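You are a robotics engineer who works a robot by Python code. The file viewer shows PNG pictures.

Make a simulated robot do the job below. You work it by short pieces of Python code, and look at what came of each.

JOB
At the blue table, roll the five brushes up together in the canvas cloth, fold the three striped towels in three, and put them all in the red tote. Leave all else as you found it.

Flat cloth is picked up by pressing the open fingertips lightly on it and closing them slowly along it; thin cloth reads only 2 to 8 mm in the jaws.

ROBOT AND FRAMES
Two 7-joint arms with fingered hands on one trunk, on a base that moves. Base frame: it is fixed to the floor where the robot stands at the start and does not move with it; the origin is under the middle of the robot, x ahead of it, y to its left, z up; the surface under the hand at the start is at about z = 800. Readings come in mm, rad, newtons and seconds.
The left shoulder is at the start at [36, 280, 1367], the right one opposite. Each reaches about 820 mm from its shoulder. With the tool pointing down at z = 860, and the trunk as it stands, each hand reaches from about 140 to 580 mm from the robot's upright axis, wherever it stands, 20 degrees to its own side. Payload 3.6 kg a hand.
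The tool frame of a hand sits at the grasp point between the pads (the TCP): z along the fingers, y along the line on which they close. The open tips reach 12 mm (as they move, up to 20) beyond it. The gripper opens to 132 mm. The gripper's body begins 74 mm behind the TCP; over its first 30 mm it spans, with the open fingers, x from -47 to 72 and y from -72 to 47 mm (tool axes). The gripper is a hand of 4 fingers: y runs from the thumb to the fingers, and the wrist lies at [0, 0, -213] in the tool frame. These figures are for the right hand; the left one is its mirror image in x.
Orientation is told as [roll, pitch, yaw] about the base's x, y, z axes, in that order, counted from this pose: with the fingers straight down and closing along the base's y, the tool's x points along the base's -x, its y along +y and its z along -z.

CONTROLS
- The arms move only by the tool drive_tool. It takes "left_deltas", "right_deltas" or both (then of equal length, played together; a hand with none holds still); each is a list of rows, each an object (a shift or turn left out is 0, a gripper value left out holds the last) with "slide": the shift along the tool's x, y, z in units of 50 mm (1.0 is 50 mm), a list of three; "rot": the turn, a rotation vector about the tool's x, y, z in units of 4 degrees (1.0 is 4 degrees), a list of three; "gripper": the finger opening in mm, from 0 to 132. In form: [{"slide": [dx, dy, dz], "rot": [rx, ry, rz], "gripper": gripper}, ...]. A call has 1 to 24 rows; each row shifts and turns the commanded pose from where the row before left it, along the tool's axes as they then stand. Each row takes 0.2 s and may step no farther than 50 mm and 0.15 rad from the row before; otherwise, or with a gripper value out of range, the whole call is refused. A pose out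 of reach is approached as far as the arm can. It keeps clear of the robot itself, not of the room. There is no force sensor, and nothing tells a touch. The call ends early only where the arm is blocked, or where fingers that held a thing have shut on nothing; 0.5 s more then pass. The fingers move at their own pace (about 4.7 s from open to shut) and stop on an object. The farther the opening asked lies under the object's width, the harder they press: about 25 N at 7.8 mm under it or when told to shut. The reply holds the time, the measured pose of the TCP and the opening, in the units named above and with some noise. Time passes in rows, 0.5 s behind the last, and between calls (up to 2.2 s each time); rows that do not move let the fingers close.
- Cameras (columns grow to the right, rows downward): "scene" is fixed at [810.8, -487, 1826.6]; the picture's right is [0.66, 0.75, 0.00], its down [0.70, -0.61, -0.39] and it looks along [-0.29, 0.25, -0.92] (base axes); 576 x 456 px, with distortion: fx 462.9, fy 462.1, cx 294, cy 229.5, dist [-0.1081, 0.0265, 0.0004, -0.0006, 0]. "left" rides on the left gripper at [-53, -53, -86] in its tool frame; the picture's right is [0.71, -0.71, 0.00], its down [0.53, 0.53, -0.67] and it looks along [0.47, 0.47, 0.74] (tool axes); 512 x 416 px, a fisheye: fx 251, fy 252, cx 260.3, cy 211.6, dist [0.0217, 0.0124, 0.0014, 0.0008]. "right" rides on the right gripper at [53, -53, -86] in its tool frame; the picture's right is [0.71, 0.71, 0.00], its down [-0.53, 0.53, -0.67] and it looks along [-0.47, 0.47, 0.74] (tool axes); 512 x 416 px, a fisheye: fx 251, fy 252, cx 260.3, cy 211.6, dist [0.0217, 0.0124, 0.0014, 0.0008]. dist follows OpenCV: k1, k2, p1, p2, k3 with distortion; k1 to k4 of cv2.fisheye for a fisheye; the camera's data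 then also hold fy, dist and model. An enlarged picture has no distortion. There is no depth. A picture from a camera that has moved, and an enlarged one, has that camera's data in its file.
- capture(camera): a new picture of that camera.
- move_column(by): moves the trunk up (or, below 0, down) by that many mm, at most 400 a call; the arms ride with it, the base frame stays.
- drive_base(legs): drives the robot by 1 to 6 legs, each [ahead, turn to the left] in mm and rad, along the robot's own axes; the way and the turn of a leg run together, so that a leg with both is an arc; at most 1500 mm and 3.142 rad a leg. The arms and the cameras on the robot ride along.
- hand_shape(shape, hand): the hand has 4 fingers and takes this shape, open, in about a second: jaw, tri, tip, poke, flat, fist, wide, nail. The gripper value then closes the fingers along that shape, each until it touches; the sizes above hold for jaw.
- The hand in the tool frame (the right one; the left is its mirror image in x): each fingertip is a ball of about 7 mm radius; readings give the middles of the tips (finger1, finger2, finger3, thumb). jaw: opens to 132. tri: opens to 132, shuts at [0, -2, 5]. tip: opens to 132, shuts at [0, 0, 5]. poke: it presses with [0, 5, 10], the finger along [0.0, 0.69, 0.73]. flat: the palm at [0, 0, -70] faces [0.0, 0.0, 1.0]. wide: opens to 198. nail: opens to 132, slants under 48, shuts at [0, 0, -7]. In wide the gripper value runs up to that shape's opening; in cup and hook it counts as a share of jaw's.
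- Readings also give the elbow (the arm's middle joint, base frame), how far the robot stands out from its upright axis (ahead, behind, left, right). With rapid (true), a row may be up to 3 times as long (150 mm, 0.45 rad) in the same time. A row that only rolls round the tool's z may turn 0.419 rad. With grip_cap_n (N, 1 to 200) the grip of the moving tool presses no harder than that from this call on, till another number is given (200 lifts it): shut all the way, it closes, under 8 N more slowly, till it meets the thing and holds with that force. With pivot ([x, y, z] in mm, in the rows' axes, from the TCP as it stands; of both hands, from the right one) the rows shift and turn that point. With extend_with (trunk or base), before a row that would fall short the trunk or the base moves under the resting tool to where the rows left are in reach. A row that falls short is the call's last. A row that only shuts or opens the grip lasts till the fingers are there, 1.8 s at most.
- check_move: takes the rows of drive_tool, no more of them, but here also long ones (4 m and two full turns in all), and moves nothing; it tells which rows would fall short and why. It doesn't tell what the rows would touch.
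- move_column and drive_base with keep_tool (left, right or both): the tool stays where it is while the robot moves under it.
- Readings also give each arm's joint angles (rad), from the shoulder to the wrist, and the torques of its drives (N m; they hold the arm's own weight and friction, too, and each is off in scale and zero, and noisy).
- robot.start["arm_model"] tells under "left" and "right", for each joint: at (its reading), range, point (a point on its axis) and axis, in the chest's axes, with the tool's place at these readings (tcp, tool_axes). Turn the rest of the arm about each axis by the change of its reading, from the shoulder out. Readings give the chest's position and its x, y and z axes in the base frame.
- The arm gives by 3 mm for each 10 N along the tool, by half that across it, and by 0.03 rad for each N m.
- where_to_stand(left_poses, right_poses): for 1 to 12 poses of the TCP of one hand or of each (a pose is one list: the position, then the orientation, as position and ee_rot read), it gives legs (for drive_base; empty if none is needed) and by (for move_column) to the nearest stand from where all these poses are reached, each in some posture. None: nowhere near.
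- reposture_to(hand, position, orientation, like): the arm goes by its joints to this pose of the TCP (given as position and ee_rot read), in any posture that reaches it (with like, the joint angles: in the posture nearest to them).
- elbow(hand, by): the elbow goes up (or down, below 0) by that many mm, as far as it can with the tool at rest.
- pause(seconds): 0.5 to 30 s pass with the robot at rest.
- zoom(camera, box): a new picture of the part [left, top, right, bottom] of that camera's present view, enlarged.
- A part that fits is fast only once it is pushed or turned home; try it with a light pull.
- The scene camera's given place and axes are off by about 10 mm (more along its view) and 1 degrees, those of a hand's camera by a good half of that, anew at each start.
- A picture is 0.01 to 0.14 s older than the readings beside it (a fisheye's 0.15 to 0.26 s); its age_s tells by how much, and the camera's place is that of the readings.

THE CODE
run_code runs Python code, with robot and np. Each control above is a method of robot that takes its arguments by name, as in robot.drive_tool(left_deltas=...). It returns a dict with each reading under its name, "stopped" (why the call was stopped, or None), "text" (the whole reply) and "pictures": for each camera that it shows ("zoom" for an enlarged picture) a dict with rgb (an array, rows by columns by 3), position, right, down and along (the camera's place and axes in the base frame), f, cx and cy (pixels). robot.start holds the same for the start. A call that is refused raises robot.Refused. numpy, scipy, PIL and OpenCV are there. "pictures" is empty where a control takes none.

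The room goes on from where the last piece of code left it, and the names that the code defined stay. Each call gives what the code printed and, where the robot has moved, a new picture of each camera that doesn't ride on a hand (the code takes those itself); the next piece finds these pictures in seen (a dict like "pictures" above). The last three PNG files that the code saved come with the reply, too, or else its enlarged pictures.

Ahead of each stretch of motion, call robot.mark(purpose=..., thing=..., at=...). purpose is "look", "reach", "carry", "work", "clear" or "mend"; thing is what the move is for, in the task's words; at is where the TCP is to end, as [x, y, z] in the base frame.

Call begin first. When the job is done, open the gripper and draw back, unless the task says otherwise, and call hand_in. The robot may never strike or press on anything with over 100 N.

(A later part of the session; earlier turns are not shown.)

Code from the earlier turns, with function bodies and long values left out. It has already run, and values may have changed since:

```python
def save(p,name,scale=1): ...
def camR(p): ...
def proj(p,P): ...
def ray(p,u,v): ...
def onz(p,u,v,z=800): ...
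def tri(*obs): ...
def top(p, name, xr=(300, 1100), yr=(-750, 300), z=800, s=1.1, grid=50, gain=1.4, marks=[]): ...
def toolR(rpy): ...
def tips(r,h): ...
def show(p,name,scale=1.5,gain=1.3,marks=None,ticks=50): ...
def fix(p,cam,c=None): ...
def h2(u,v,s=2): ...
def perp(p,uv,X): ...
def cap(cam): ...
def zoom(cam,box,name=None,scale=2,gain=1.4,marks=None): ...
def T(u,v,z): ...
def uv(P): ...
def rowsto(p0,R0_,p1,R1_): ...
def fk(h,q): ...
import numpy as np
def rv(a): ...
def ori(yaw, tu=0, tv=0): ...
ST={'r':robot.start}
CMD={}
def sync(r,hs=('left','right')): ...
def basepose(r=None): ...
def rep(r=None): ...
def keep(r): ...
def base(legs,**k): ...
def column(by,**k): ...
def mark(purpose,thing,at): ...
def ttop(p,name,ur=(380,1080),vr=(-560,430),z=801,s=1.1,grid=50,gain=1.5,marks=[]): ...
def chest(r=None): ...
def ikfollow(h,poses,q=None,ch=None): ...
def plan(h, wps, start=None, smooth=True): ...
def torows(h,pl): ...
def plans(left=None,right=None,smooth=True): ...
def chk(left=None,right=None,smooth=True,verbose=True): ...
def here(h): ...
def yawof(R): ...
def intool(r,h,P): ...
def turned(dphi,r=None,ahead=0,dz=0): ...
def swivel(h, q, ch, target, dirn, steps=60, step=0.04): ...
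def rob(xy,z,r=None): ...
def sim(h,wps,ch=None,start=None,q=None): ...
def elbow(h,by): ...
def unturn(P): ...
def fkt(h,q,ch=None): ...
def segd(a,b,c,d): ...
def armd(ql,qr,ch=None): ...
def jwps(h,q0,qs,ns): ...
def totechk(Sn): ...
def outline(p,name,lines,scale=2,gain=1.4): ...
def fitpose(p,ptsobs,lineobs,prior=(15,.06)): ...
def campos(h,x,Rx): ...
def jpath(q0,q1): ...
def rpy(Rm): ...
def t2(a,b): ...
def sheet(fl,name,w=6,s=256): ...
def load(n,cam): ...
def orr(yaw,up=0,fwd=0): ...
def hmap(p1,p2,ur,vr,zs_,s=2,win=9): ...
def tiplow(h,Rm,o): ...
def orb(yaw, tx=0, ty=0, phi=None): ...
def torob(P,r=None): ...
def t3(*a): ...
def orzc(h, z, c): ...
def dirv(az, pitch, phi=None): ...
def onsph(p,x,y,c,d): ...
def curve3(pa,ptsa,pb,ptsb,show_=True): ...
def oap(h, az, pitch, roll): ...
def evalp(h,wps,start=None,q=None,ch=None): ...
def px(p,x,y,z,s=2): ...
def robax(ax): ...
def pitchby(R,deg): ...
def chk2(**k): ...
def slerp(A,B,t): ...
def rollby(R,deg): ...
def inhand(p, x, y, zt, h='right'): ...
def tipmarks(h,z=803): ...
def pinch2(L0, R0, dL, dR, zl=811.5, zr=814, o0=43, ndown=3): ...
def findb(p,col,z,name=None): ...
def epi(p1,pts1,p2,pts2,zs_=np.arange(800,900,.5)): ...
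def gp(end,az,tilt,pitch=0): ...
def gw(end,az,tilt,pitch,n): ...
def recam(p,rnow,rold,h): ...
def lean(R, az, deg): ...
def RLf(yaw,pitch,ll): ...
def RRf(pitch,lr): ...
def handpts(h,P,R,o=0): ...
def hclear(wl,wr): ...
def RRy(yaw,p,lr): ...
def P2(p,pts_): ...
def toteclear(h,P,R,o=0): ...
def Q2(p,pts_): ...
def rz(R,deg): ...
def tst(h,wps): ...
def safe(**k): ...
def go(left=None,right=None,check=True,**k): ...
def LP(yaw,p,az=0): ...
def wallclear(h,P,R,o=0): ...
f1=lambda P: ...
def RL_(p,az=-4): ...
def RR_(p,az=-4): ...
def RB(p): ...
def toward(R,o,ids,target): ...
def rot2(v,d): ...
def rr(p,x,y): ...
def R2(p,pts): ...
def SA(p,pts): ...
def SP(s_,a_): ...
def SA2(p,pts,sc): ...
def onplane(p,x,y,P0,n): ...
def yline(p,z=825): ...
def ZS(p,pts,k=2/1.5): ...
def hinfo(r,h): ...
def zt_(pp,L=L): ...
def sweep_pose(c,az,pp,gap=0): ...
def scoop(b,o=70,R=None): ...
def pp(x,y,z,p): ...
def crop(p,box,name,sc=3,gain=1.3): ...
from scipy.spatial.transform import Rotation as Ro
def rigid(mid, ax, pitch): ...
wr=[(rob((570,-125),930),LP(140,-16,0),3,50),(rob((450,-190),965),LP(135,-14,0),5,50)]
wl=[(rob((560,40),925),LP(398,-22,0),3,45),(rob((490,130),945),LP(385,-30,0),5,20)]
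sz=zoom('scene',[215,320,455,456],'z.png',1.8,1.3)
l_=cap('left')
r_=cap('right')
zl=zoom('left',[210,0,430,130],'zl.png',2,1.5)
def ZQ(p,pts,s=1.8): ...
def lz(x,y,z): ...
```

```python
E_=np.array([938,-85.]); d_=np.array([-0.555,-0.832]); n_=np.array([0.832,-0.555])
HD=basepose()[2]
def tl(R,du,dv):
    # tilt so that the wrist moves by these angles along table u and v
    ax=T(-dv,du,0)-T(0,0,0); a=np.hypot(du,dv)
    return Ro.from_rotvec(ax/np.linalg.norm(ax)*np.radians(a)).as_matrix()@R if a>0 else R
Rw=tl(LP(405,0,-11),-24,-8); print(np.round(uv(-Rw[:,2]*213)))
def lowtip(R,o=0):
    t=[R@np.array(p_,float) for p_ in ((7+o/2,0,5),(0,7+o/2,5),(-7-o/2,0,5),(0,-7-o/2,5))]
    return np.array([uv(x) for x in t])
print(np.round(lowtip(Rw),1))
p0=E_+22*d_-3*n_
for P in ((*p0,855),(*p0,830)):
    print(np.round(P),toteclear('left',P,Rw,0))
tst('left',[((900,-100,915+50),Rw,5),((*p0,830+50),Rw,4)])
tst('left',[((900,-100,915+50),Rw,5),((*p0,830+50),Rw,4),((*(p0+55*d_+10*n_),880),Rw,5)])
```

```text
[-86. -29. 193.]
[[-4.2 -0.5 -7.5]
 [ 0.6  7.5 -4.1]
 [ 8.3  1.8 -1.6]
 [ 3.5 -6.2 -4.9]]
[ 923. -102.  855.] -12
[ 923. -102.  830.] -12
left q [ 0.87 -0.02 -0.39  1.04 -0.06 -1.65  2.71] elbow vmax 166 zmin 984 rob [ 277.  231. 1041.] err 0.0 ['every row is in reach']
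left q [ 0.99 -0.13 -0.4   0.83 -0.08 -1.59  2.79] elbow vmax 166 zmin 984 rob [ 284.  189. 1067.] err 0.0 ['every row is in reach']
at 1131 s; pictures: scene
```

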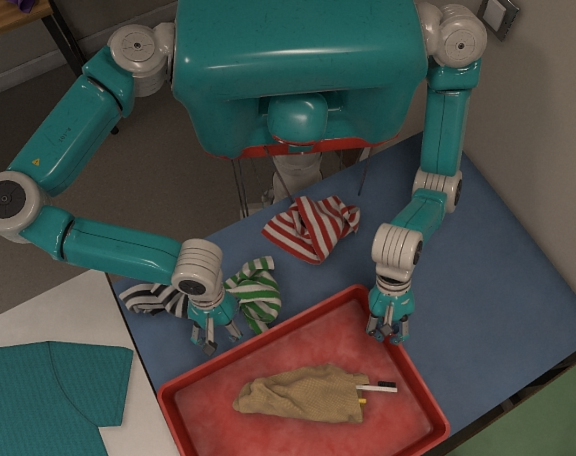

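```python
Rw=tl(LP(405,0,-14),-24,-16)
lt=lowtip(Rw); print(np.round(lt,1)); k=lt[:,2].argmin(); off=lt[k]
b0=E_+34*d_-2*n_
P0=np.array([*b0,819.5+7])-off
print(np.round(P0),toteclear('left',P0,Rw,0),toteclear('left',P0+[0,0,25],Rw,0),toteclear('left',P0+[-10,-8,60],Rw,0))
up=np.array([0,0,50.])
P1=P0+np.array([*(42*d_+10*n_),0])
P2_=np.array([*(E_+97*d_+10*n_),815])-off
tst('left',[((890,-120,915+50),Rw,5),(tuple(P0+up),Rw,4)])
tst('left',[((890,-120,915+50),Rw,5),(tuple(P0+up),Rw,4),(tuple(P1+up),Rw,4),(tuple(P2_+up),Rw,4)])
```

```text
[[-4.3  0.8 -7.4]
 [ 0.7  8.1 -2.9]
 [ 8.3  1.9 -1.3]
 [ 3.3 -5.4 -5.8]]
[ 922. -113.  834.] 3 4 32
left q [ 1.02 -0.08 -0.43  0.78 -0.08 -1.66  2.7 ] elbow vmax 158 zmin 988 rob [ 294.  201. 1076.] err 0.1 ['every row is in reach']
left q [ 1.38 -0.3  -0.4   0.04  0.02 -1.3   2.83] elbow vmax 158 zmin 988 rob [ 293.  112. 1167.] err 7.8 ["left hand would fall short: row 14, 15, 16, 17 (row 14: the arm would meet the robot's body; short by 7.0 mm and 0.0 rad; the last pose is in reach with the trunk moved b"]
at 1131 s; pictures: scene
```

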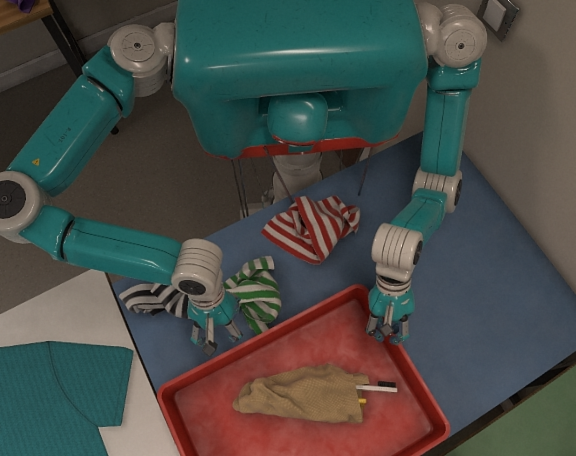

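```python
mark('mend','white brush',tuple(P0))
go(left=[((908,-120,925),Rw,6,0)],right=[(rob((440,-190),1000),LP(135,-18,0),6,50)])
column(-50)
go(left=[(tuple(P0+[0,0,16]),Rw,3,0)])
print(hinfo(ST['r'],'left'))
l_=cap('left'); show(l_,'l.png',2,1.3,[T(*b0,819.5),T(*E_,815)]+tipmarks('left',819))
sz=zoom('scene',[310,340,430,435],'z.png',1.8,1.4)
print(np.round([uv(t) for t in tips(ST['r'],'left')],1))
```

```text
t 1133.1 stopped None base [328.4   1.2 -22.9] chest [ 332.    5. 1229.] out [660.0, 260.0, 360.0, 530.0]
  left [ 908.3 -120.1  925.1] err [ 0.3 -0.1  0.1] 0.007 open 0.0 elbow [ 677.   70. 1079.] q [ 1.02 -0.09 -0.41  0.92 -0.1  -1.81  2.68]
  right [ 660.7 -344.1  999.6] err [ 0.9  0.8 -0.4] 0.004 open 49.7 elbow [ 416. -537. 1255.] q [ 1.37  1.02 -1.39  2.12 -1.94  1.34  0.66]
t 1134.3 stopped None base [328.4   1.2 -22.9] chest [ 334.    5. 1176.] out [650.0, 250.0, 360.0, 530.0]
  left [ 907.5 -119.8  874.9] err [0. 0. 0.] 0.000 open 0.0 elbow [ 680.   73. 1024.] q [ 1.02 -0.07 -0.43  0.95 -0.08 -1.83  2.69]
  right [ 660.1 -343.9  950.5] err [0. 0. 0.] 0.000 open 49.7 elbow [ 410. -538. 1146.] q [ 1.16  0.96 -1.1   2.12 -2.01  1.55  0.58]
t 1135.4 stopped None base [328.4   1.2 -22.9] chest [ 335.    5. 1176.] out [660.0, 250.0, 350.0, 530.0]
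  left [ 922.  -113.   849.4] err [ 0.2  0.  -0.5] 0.007 open 1.1 elbow [ 681.   75. 1023.] q [ 1.02 -0.07 -0.42  0.86 -0.08 -1.73  2.68]
  right [ 660.3 -344.   950. ] err [ 0.1 -0.2 -0.5] 0.002 open 49.7 elbow [ 411. -538. 1146.] q [ 1.16  0.96 -1.1   2.12 -2.01  1.54  0.58]
[591 126 849] p-16 r23 y33 o1
[[ 930.4 -111.2  848. ]
 [ 922.8 -103.7  845.8]
 [ 917.9 -111.5  841.2]
 [ 925.2 -118.4  842.9]]
at 1135 s; pictures: scene, l.png, z.png
```

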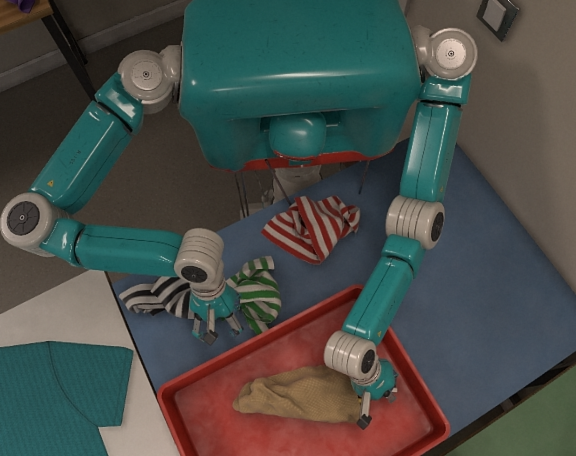

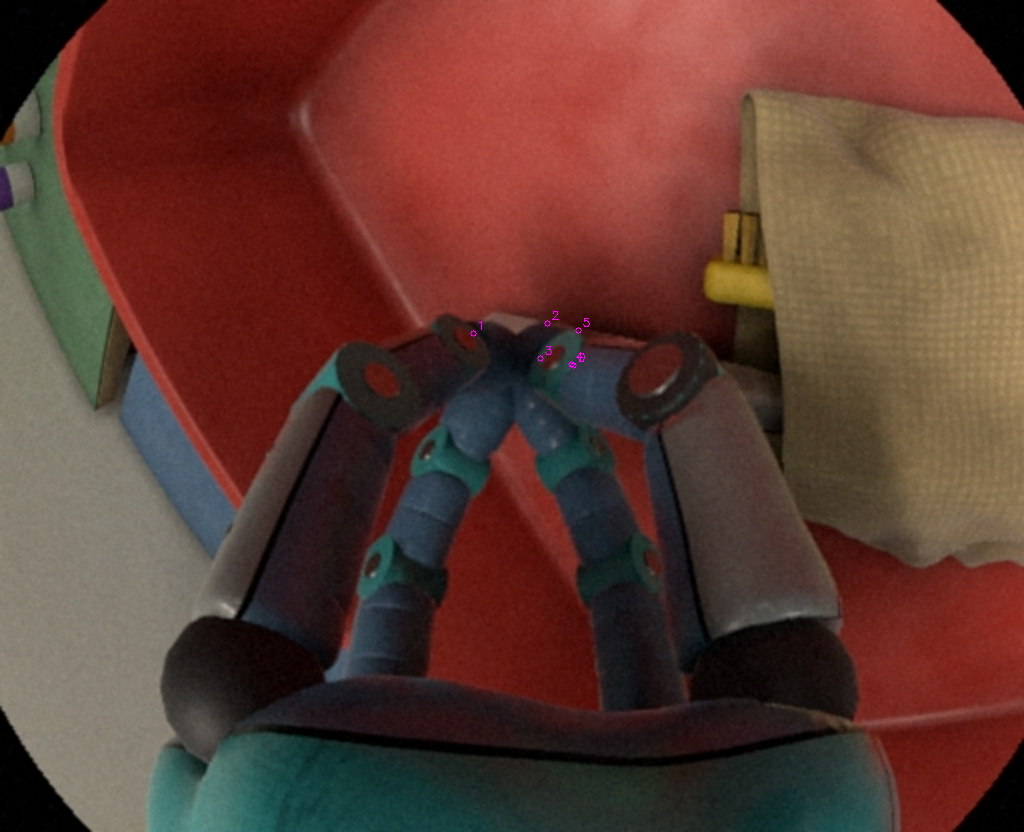

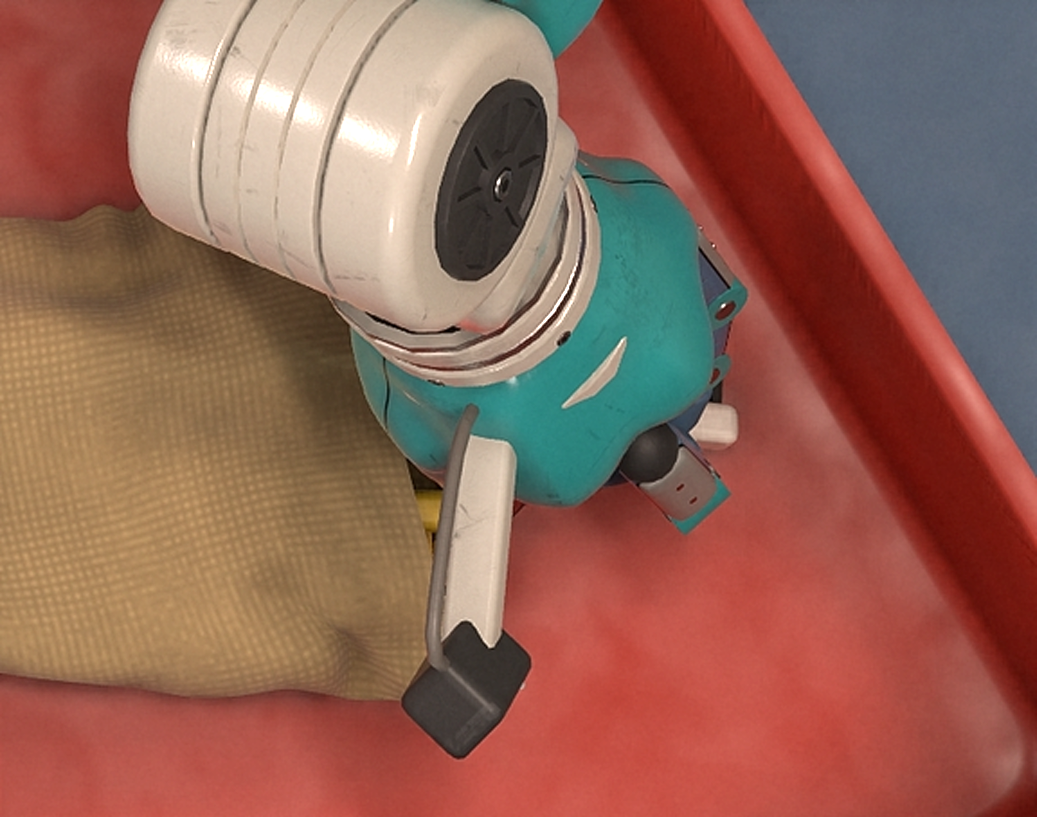

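```python
Pa=P0.copy(); Pa[2]=832
go(left=[(tuple(Pa),Rw,3)])
print(np.round([uv(t) for t in tips(ST['r'],'left')],1), ST['r']['left_joint torques'])
Pb=Pa+np.array([*(14*d_+9*n_),0]); 
go(left=[(tuple(Pb),Rw,3)])
l_=cap('left'); show(l_,'l.png',2,1.3)
sz=zoom('scene',[310,340,430,435],'z.png',1.8,1.4)
```

```text
t 1136.5 stopped None base [328.4   1.2 -22.9] chest [ 334.    5. 1176.] out [660.0, 250.0, 360.0, 530.0]
  left [ 921.8 -113.1  834.8] err [ 0.1 -0.1  2.8] 0.006 open 2.2 elbow [ 678.   73. 1021.] q [ 1.01 -0.08 -0.42  0.82 -0.09 -1.68  2.69]
  right [ 659.7 -343.8  950.2] err [-0.4  0.1 -0.3] 0.000 open 49.7 elbow [ 410. -538. 1146.] q [ 1.16  0.96 -1.1   2.12 -2.01  1.54  0.58]
[[ 930.2 -111.3  833.4]
 [ 923.1 -103.3  830.8]
 [ 918.8 -112.5  827.5]
 [ 925.2 -119.4  829.7]] [11.0, -0.59, 1.65, 2.56, 0.14, 0.27, 0.13]
t 1137.6 stopped None base [328.4   1.2 -22.9] chest [ 334.    5. 1176.] out [670.0, 260.0, 360.0, 530.0]
  left [ 922.7 -129.   834. ] err [1.3 0.6 2. ] 0.005 open 4.1 elbow [ 676.   55. 1040.] q [ 1.09 -0.12 -0.41  0.67 -0.08 -1.62  2.71]
  right [ 659.9 -343.6  950.1] err [-0.3  0.3 -0.4] 0.000 open 49.7 elbow [ 411. -538. 1146.] q [ 1.16  0.96 -1.1   2.12 -2.01  1.54  0.58]
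at 1138 s; pictures: scene, l.png, z.png
```

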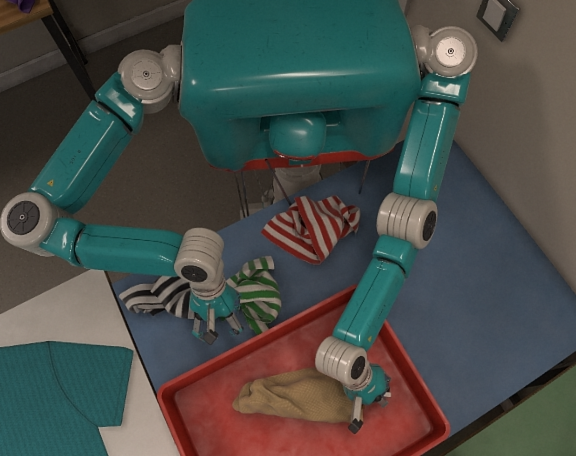

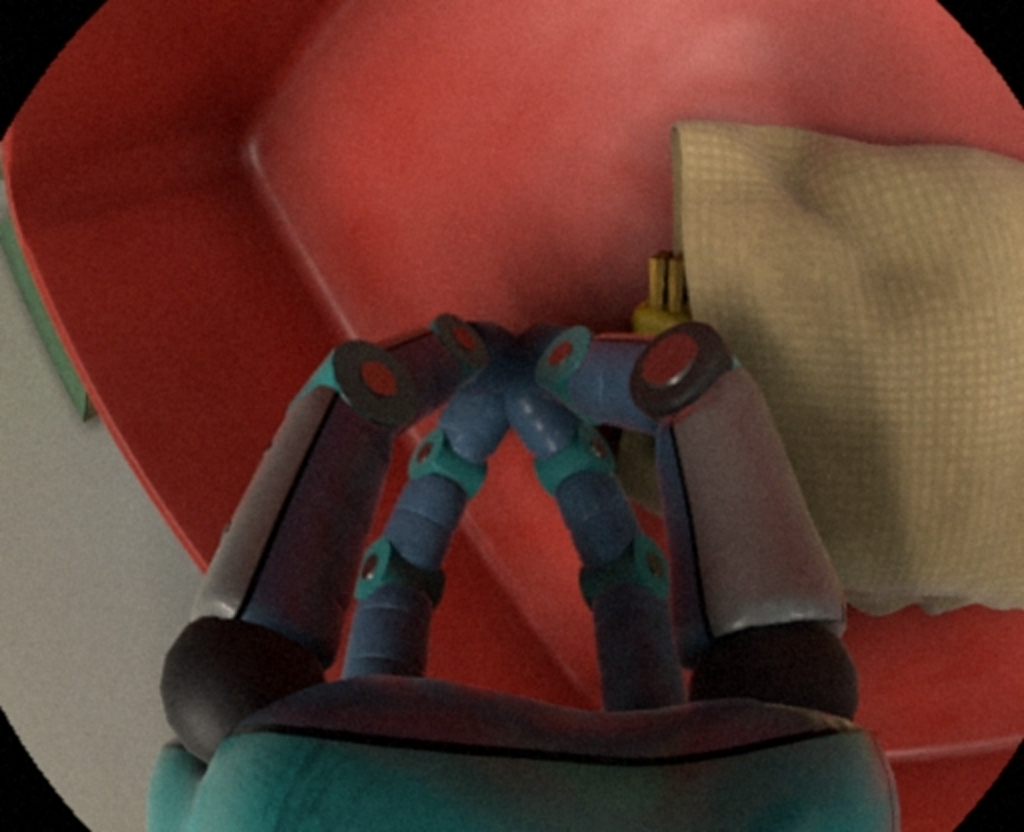

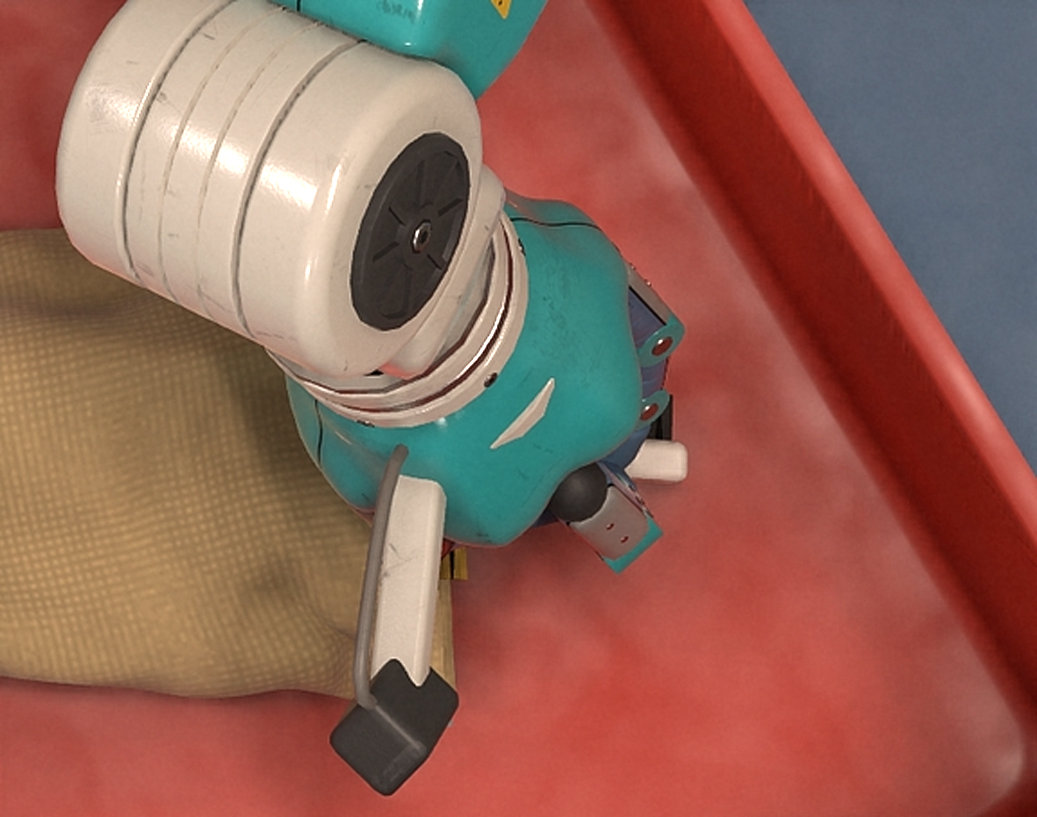

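```python
Rw2=tl(LP(405,0,-14),-26,-9)
off2=lowtip(Rw2)[k]
ball=Pb+off
Pc=ball+np.array([*(25*d_+1*n_),0])-off2
Pd=Pc+np.array([*(-20*d_),22])
wl=[(tuple(Pc),Rw2,5),(tuple(Pc+[0,0,14]),Rw2,2),(tuple(Pc+np.array([*(-48*d_),22])),Rw,4)]
tst('left',wl); print([toteclear('left',w[0],w[1],0) for w in wl])
go(left=wl,smooth=False)
l_=cap('left'); show(l_,'l.png',2,1.3)
sz=zoom('scene',[310,340,430,435],'z.png',1.8,1.4)
```

```text
left q [ 1.06 -0.06 -0.4   0.79 -0.07 -1.69  2.67] elbow vmax 72 zmin 1016 rob [ 302.  204. 1034.] err 0.0 ['every row is in reach']
[36, 36, 0]
t 1140.6 stopped None base [328.4   1.2 -22.9] chest [ 334.    5. 1176.] out [680.0, 260.0, 360.0, 530.0]
  left [ 935.3 -109.9  853.2] err [ 0.5  0.3 -1. ] 0.004 open 10.4 elbow [ 686.   73. 1031.] q [ 1.05 -0.06 -0.38  0.81 -0.09 -1.7   2.65]
  right [ 660.3 -343.8  950. ] err [ 0.2  0.  -0.5] 0.002 open 49.7 elbow [ 411. -538. 1146.] q [ 1.16  0.96 -1.1   2.12 -2.01  1.54  0.58]
at 1142 s; pictures: scene, l.png, z.png
```

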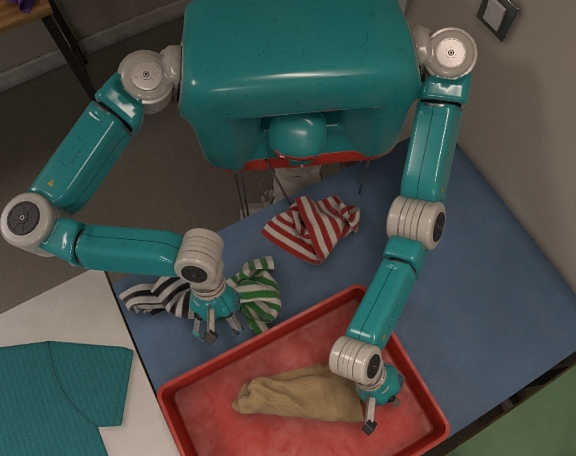

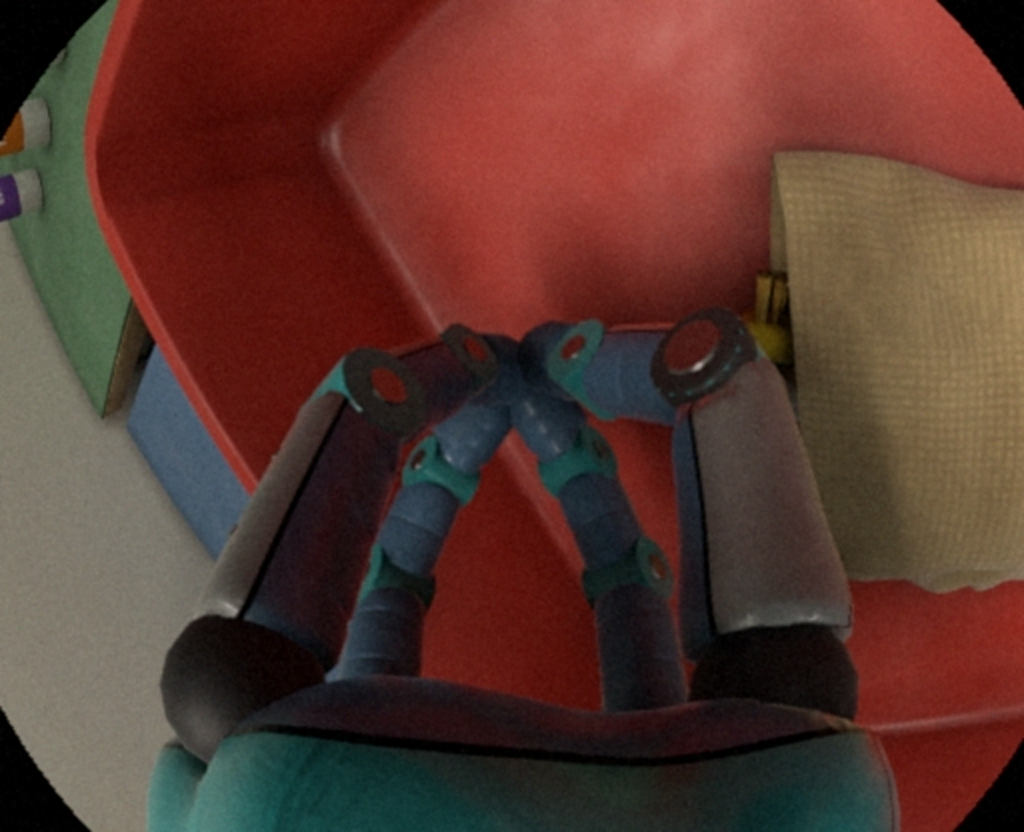

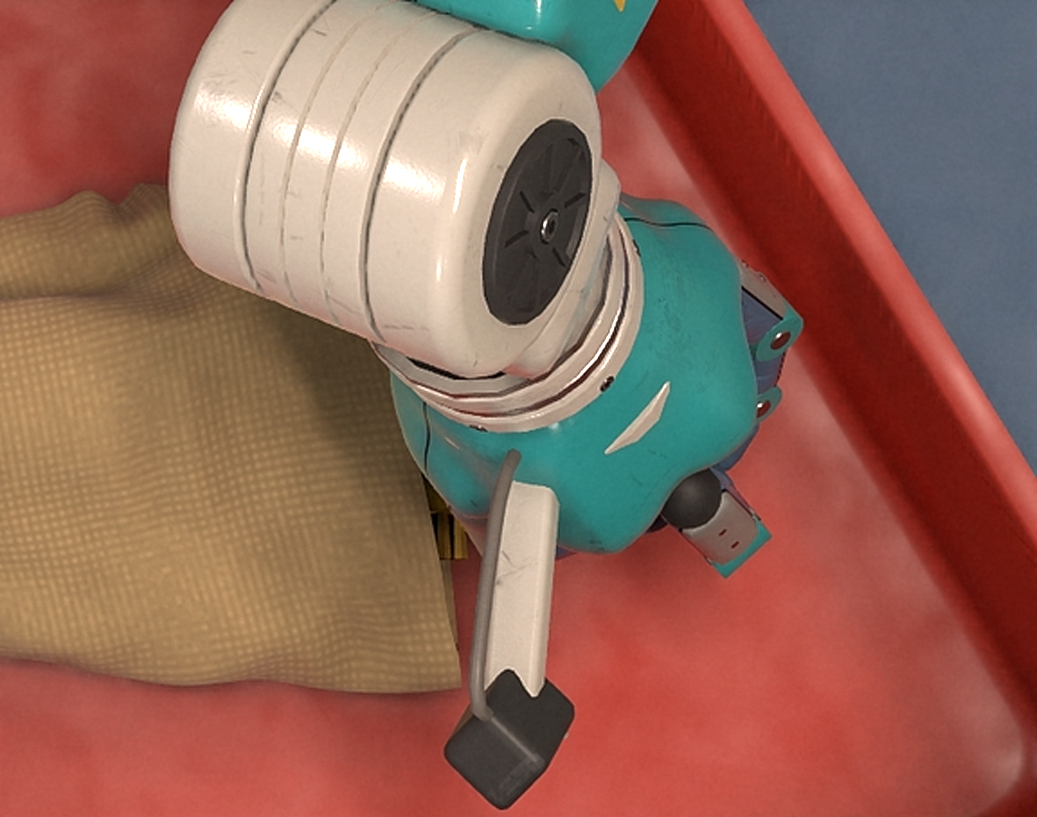

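```python
Pq=np.array(uv(CMD['left'][0]))+np.array([-2,-3,0])
go(left=[(tuple(Pq),Rw,4,24)])
l_=cap('left'); show(l_,'l.png',2,1.5,[T(924.7,-123,815),T(924.7,-123,820)])
print(np.round([uv(t) for t in tips(ST['r'],'left')],1))
```

```text
t 1146.2 stopped None base [328.4   1.2 -22.9] chest [ 335.    5. 1176.] out [670.0, 260.0, 360.0, 530.0]
  left [ 933.  -112.8  853.8] err [ 0.2  0.5 -0.4] 0.005 open 24.8 elbow [ 684.   71. 1032.] q [ 1.05 -0.07 -0.39  0.81 -0.09 -1.7   2.66]
  right [ 660.1 -343.9  949.8] err [ 0.   0.  -0.7] 0.002 open 49.7 elbow [ 411. -538. 1146.] q [ 1.16  0.96 -1.1   2.12 -2.01  1.54  0.58]
[[ 952.  -110.8  857.2]
 [ 931.7  -93.8  853.4]
 [ 918.1 -113.7  840.8]
 [ 938.4 -129.6  845.4]]
at 1146 s; pictures: scene, l.png
```

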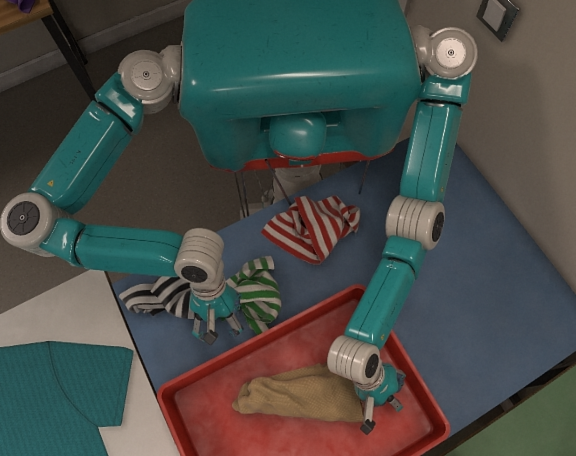

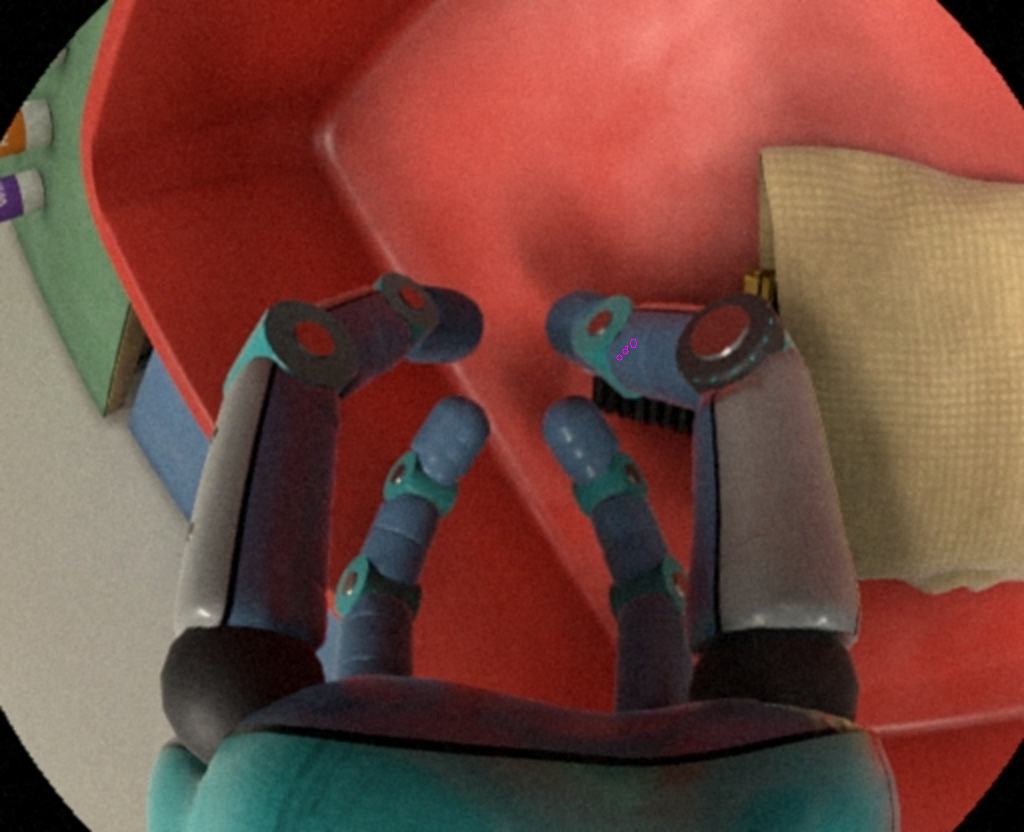

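```python
print(P2(l_,[(594,408,816),(596,378,816),(692,432,812),(692,410,817)]) if False else Q2(l_,[(594,408,816),(596,378,816),(692,432,814),(745,272,818),(763,150,812)]))
zl=zoom('left',[260,120,420,260],'zl.png',2,2.2)
```

```text
[(913, -106), (921, -112), (896, -130), (931, -162), (954, -178)]
at 1146 s; pictures: zl.png
```

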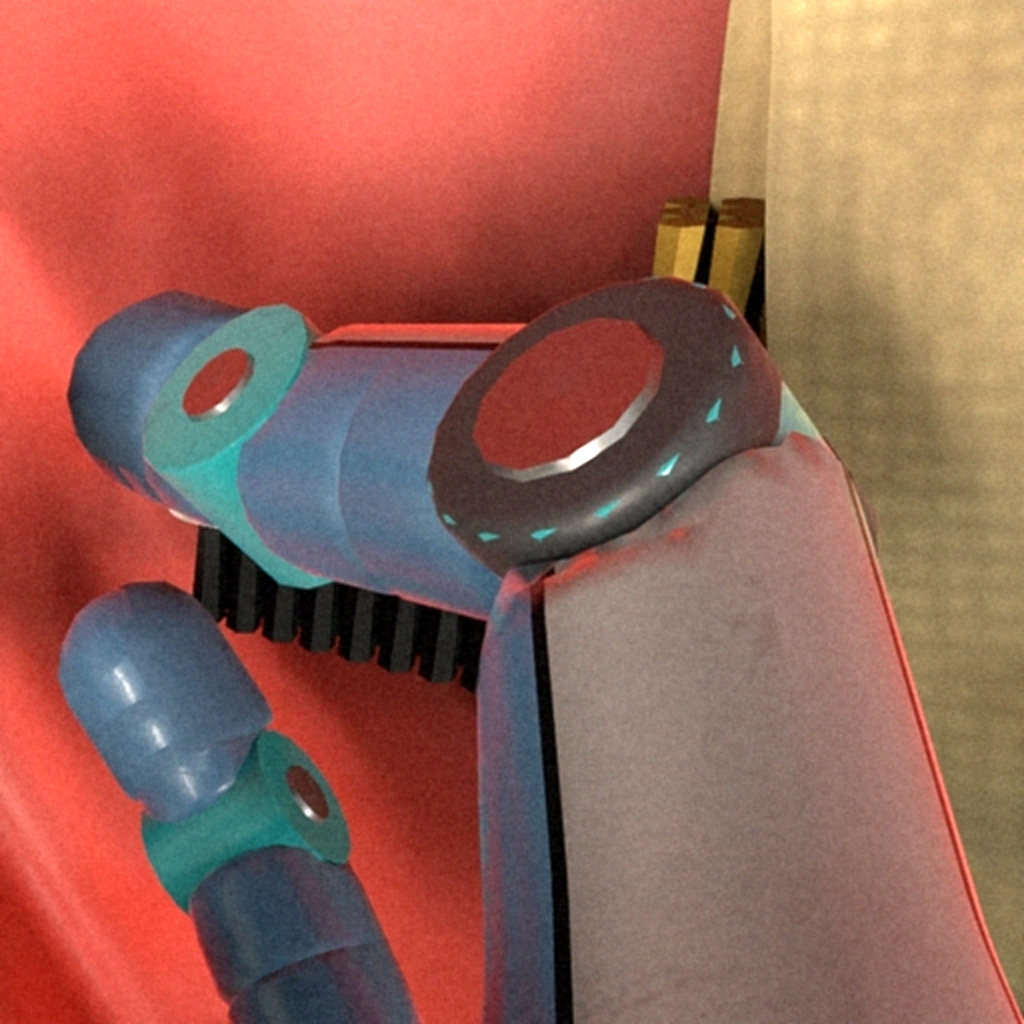

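```python
Rf=LP(405,-18,-11)
wl=[((893,-122,872),Rf,6,56)]
tst('left',wl); print(toteclear('left',wl[0][0],Rf,56))
mark('mend','canvas cloth',(885,-130,820))
go(left=wl)
l_=cap('left'); show(l_,'l.png',2,1.5)
sz=zoom('scene',[215,320,455,456],'z.png',1.8,1.3)
```

```text
left q [ 0.79 -0.03 -0.2   1.34  0.12 -1.74  2.62] elbow vmax 119 zmin 969 rob [262. 238. 969.] err 0.0 ['every row is in reach']
-12
t 1147.8 stopped None base [328.4   1.2 -22.9] chest [ 334.    5. 1176.] out [640.0, 260.0, 350.0, 530.0]
  left [ 893.3 -120.5  872.4] err [0.3 1.5 0.4] 0.008 open 55.6 elbow [665. 123. 968.] q [ 0.79 -0.02 -0.21  1.36  0.14 -1.74  2.62]
  right [ 660.  -343.7  949.9] err [-0.1  0.2 -0.6] 0.002 open 49.7 elbow [ 411. -538. 1146.] q [ 1.16  0.96 -1.1   2.12 -2.01  1.55  0.58]
at 1148 s; pictures: scene, l.png, z.png
```

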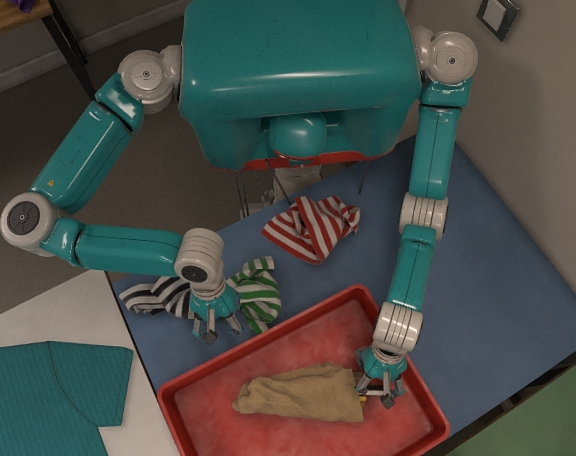

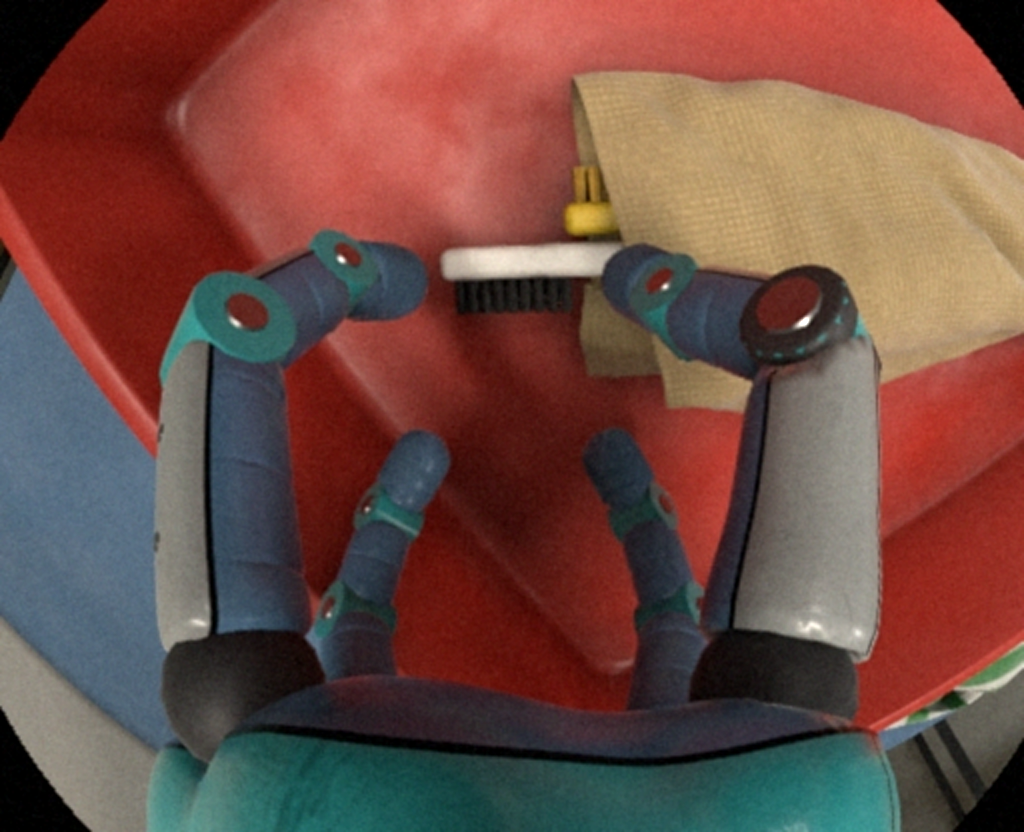

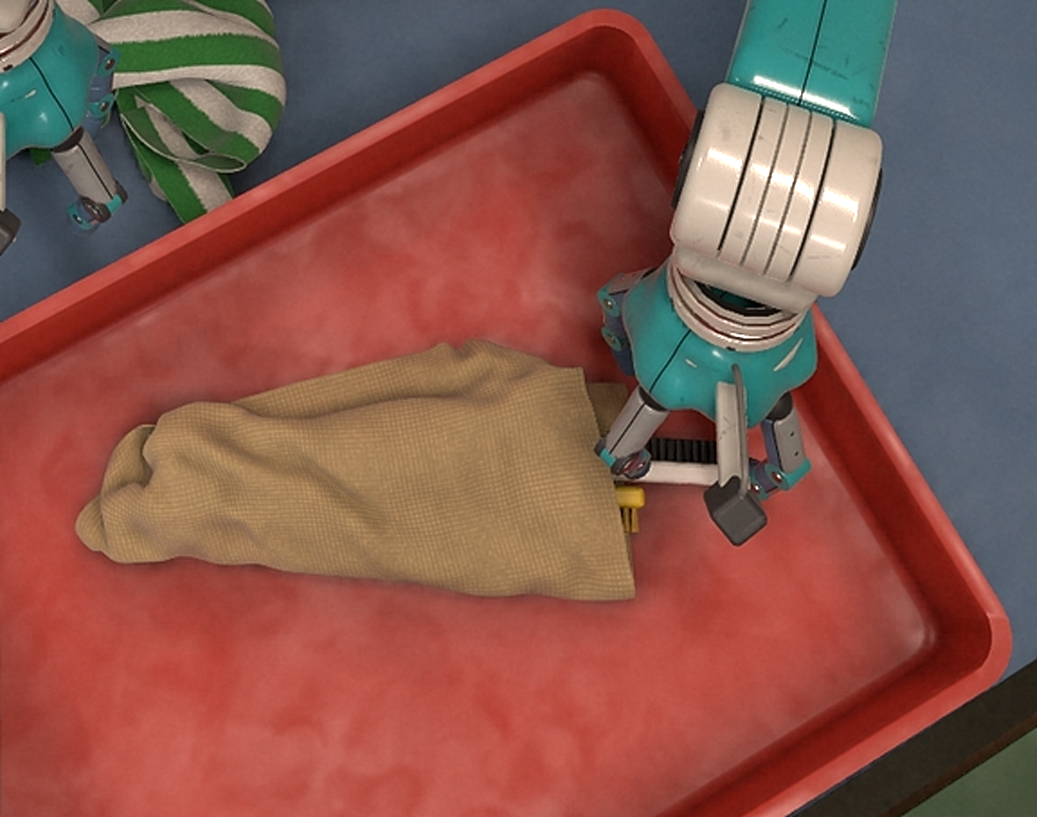

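```python
totechk(cap('scene'))
print('flap',Q2(l_,[(585,283,812),(581,335,810),(590,375,809),(660,375,809),(668,407,807),(655,340,812)]))
print('white',Q2(l_,[(442,264,817),(600,262,819),(458,310,815),(570,308,815)]),'yellow',Q2(l_,[(566,218,819),(612,218,822),(575,168,818)]),'far',Q2(l_,[(573,77,812),(700,76,812),(800,84,815)]))
zl=zoom('left',[250,90,380,220],'zl.png',2,2.2)
```

```text
tote px shift [array([1.2, 2.6]), array([1.3, 2.3]), array([0.5, 0.3])]
flap [(894, -148), (880, -138), (866, -133), (852, -154), (838, -150), (865, -158)]
white [(925, -115), (899, -155), (911, -110), (891, -140)] yellow [(916, -154), (908, -165), (927, -165)] far [(952, -181), (932, -217), (915, -248)]
at 1148 s; pictures: zl.png
```

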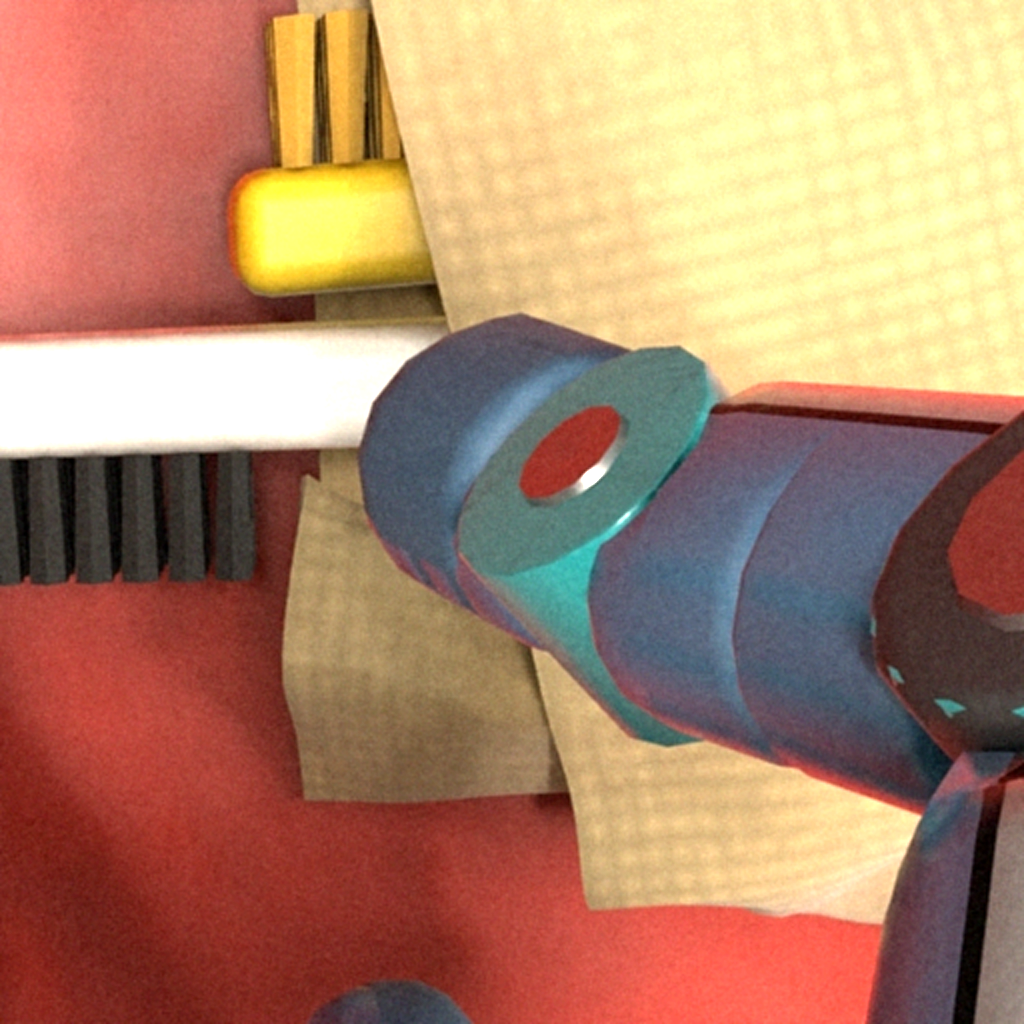

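```python
Rs=tl(LP(405,0,-11),-22,-12)
lt=lowtip(Rs); pm=(lt[2]+lt[3])/2; print(np.round(lt,1))
d_=np.array([-0.545,-0.838]); n_=np.array([0.838,-0.545])
c0=np.array([894,-148.])+10*d_-19*n_
A0=np.array([*c0,814.6])-pm
A1=A0+np.array([*(-17*n_),-0.5])
W0=np.array([925,-115.])+13*d_-2*n_
B0=np.array([*W0,825.3])-lowtip(Rw)[2]
wl=[(tuple(A0+[2,0,30]),Rs,8,0),(tuple(A0),Rs,4),(tuple(A1),Rs,4),(tuple(A1+[3,0,28]),Rs,3),(tuple(B0+[0,0,14]),Rw,4)]
tst('left',wl); print([toteclear('left',w[0],w[1],0) for w in wl])
mark('mend','canvas cloth',tuple(A1))
go(left=wl,smooth=False)
l_=cap('left'); show(l_,'l.png',2,1.5)
sz=zoom('scene',[310,340,430,435],'z.png',1.8,1.4)
```

```text
[[-4.5 -0.  -7.4]
 [ 0.3  7.8 -3.6]
 [ 8.2  2.1 -1.7]
 [ 3.4 -5.8 -5.4]]
left q [ 1.03 -0.11 -0.43  0.8  -0.09 -1.7   2.72] elbow vmax 114 zmin 973 rob [ 293.  191. 1025.] err 0.1 ['every row is in reach']
[32, 32, 23, 23, 17]
t 1152.9 stopped None base [328.4   1.2 -22.9] chest [ 334.    5. 1177.] out [660.0, 260.0, 360.0, 530.0]
  left [ 907.9 -125.7  840.5] err [-0.1  1.  -0.1] 0.006 open 0.0 elbow [ 673.   66. 1022.] q [ 1.02 -0.11 -0.42  0.83 -0.1  -1.71  2.71]
  right [ 660.1 -343.8  949.8] err [-0.   0.1 -0.7] 0.002 open 49.7 elbow [ 411. -538. 1146.] q [ 1.16  0.96 -1.1   2.12 -2.01  1.54  0.58]
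at 1153 s; pictures: scene, l.png, z.png
```

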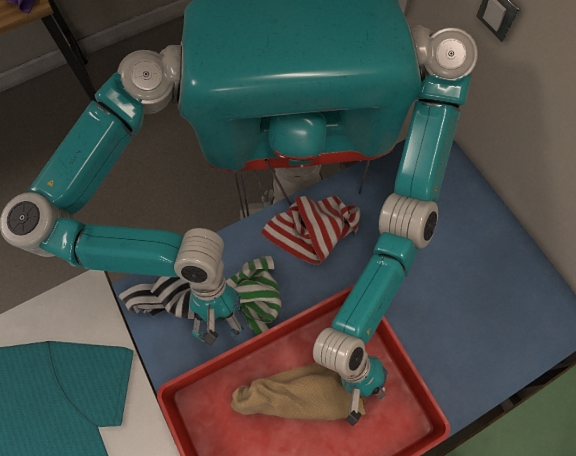

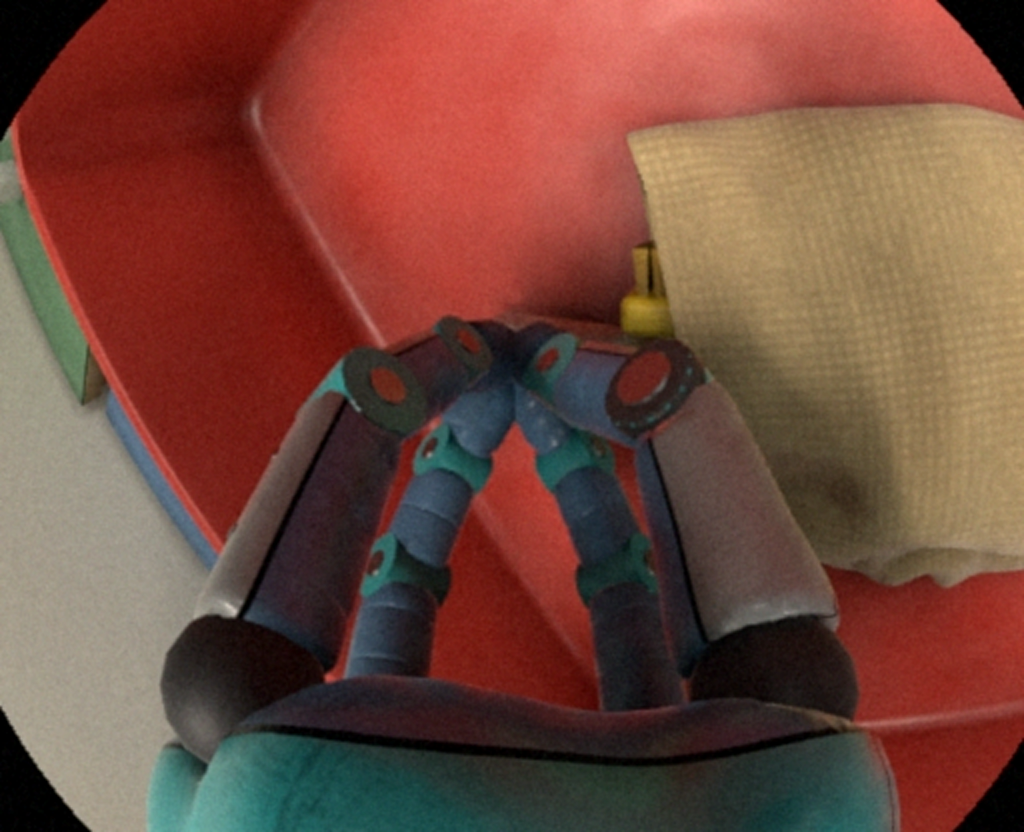

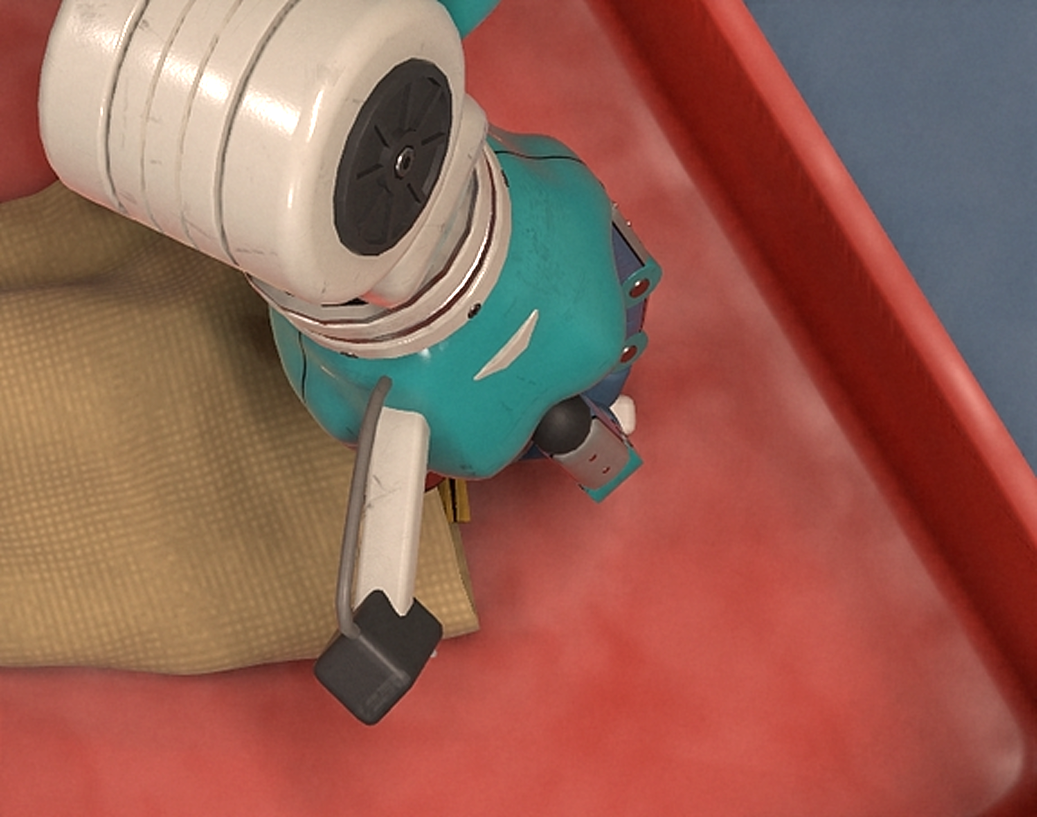

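```python
print('white end',ZQ(sz,[(636,414,817)]))
go(left=[((905,-128,852),Rw,6,34)])
l_=cap('left'); show(l_,'l.png',2,1.5)
zl=zoom('left',[230,120,390,280],'zl.png',2,2.2)
print(np.round([uv(t) for t in tips(ST['r'],'left')],1))
```

```text
white end [(924, -106)]
t 1154.4 stopped None base [328.4   1.2 -22.9] chest [ 335.    5. 1177.] out [660.0, 260.0, 360.0, 530.0]
  left [ 905.8 -126.9  852. ] err [0.8 1.1 0. ] 0.006 open 34.4 elbow [ 672.   66. 1023.] q [ 1.02 -0.1  -0.42  0.86 -0.1  -1.75  2.7 ]
  right [ 660.1 -343.9  949.8] err [ 0.   0.  -0.7] 0.002 open 49.7 elbow [ 411. -538. 1146.] q [ 1.16  0.96 -1.1   2.12 -2.01  1.54  0.58]
[[ 929.  -123.6  857.6]
 [ 903.9 -102.3  853.4]
 [ 886.6 -127.7  836.8]
 [ 911.7 -148.1  842.3]]
at 1154 s; pictures: scene, l.png, zl.png
```

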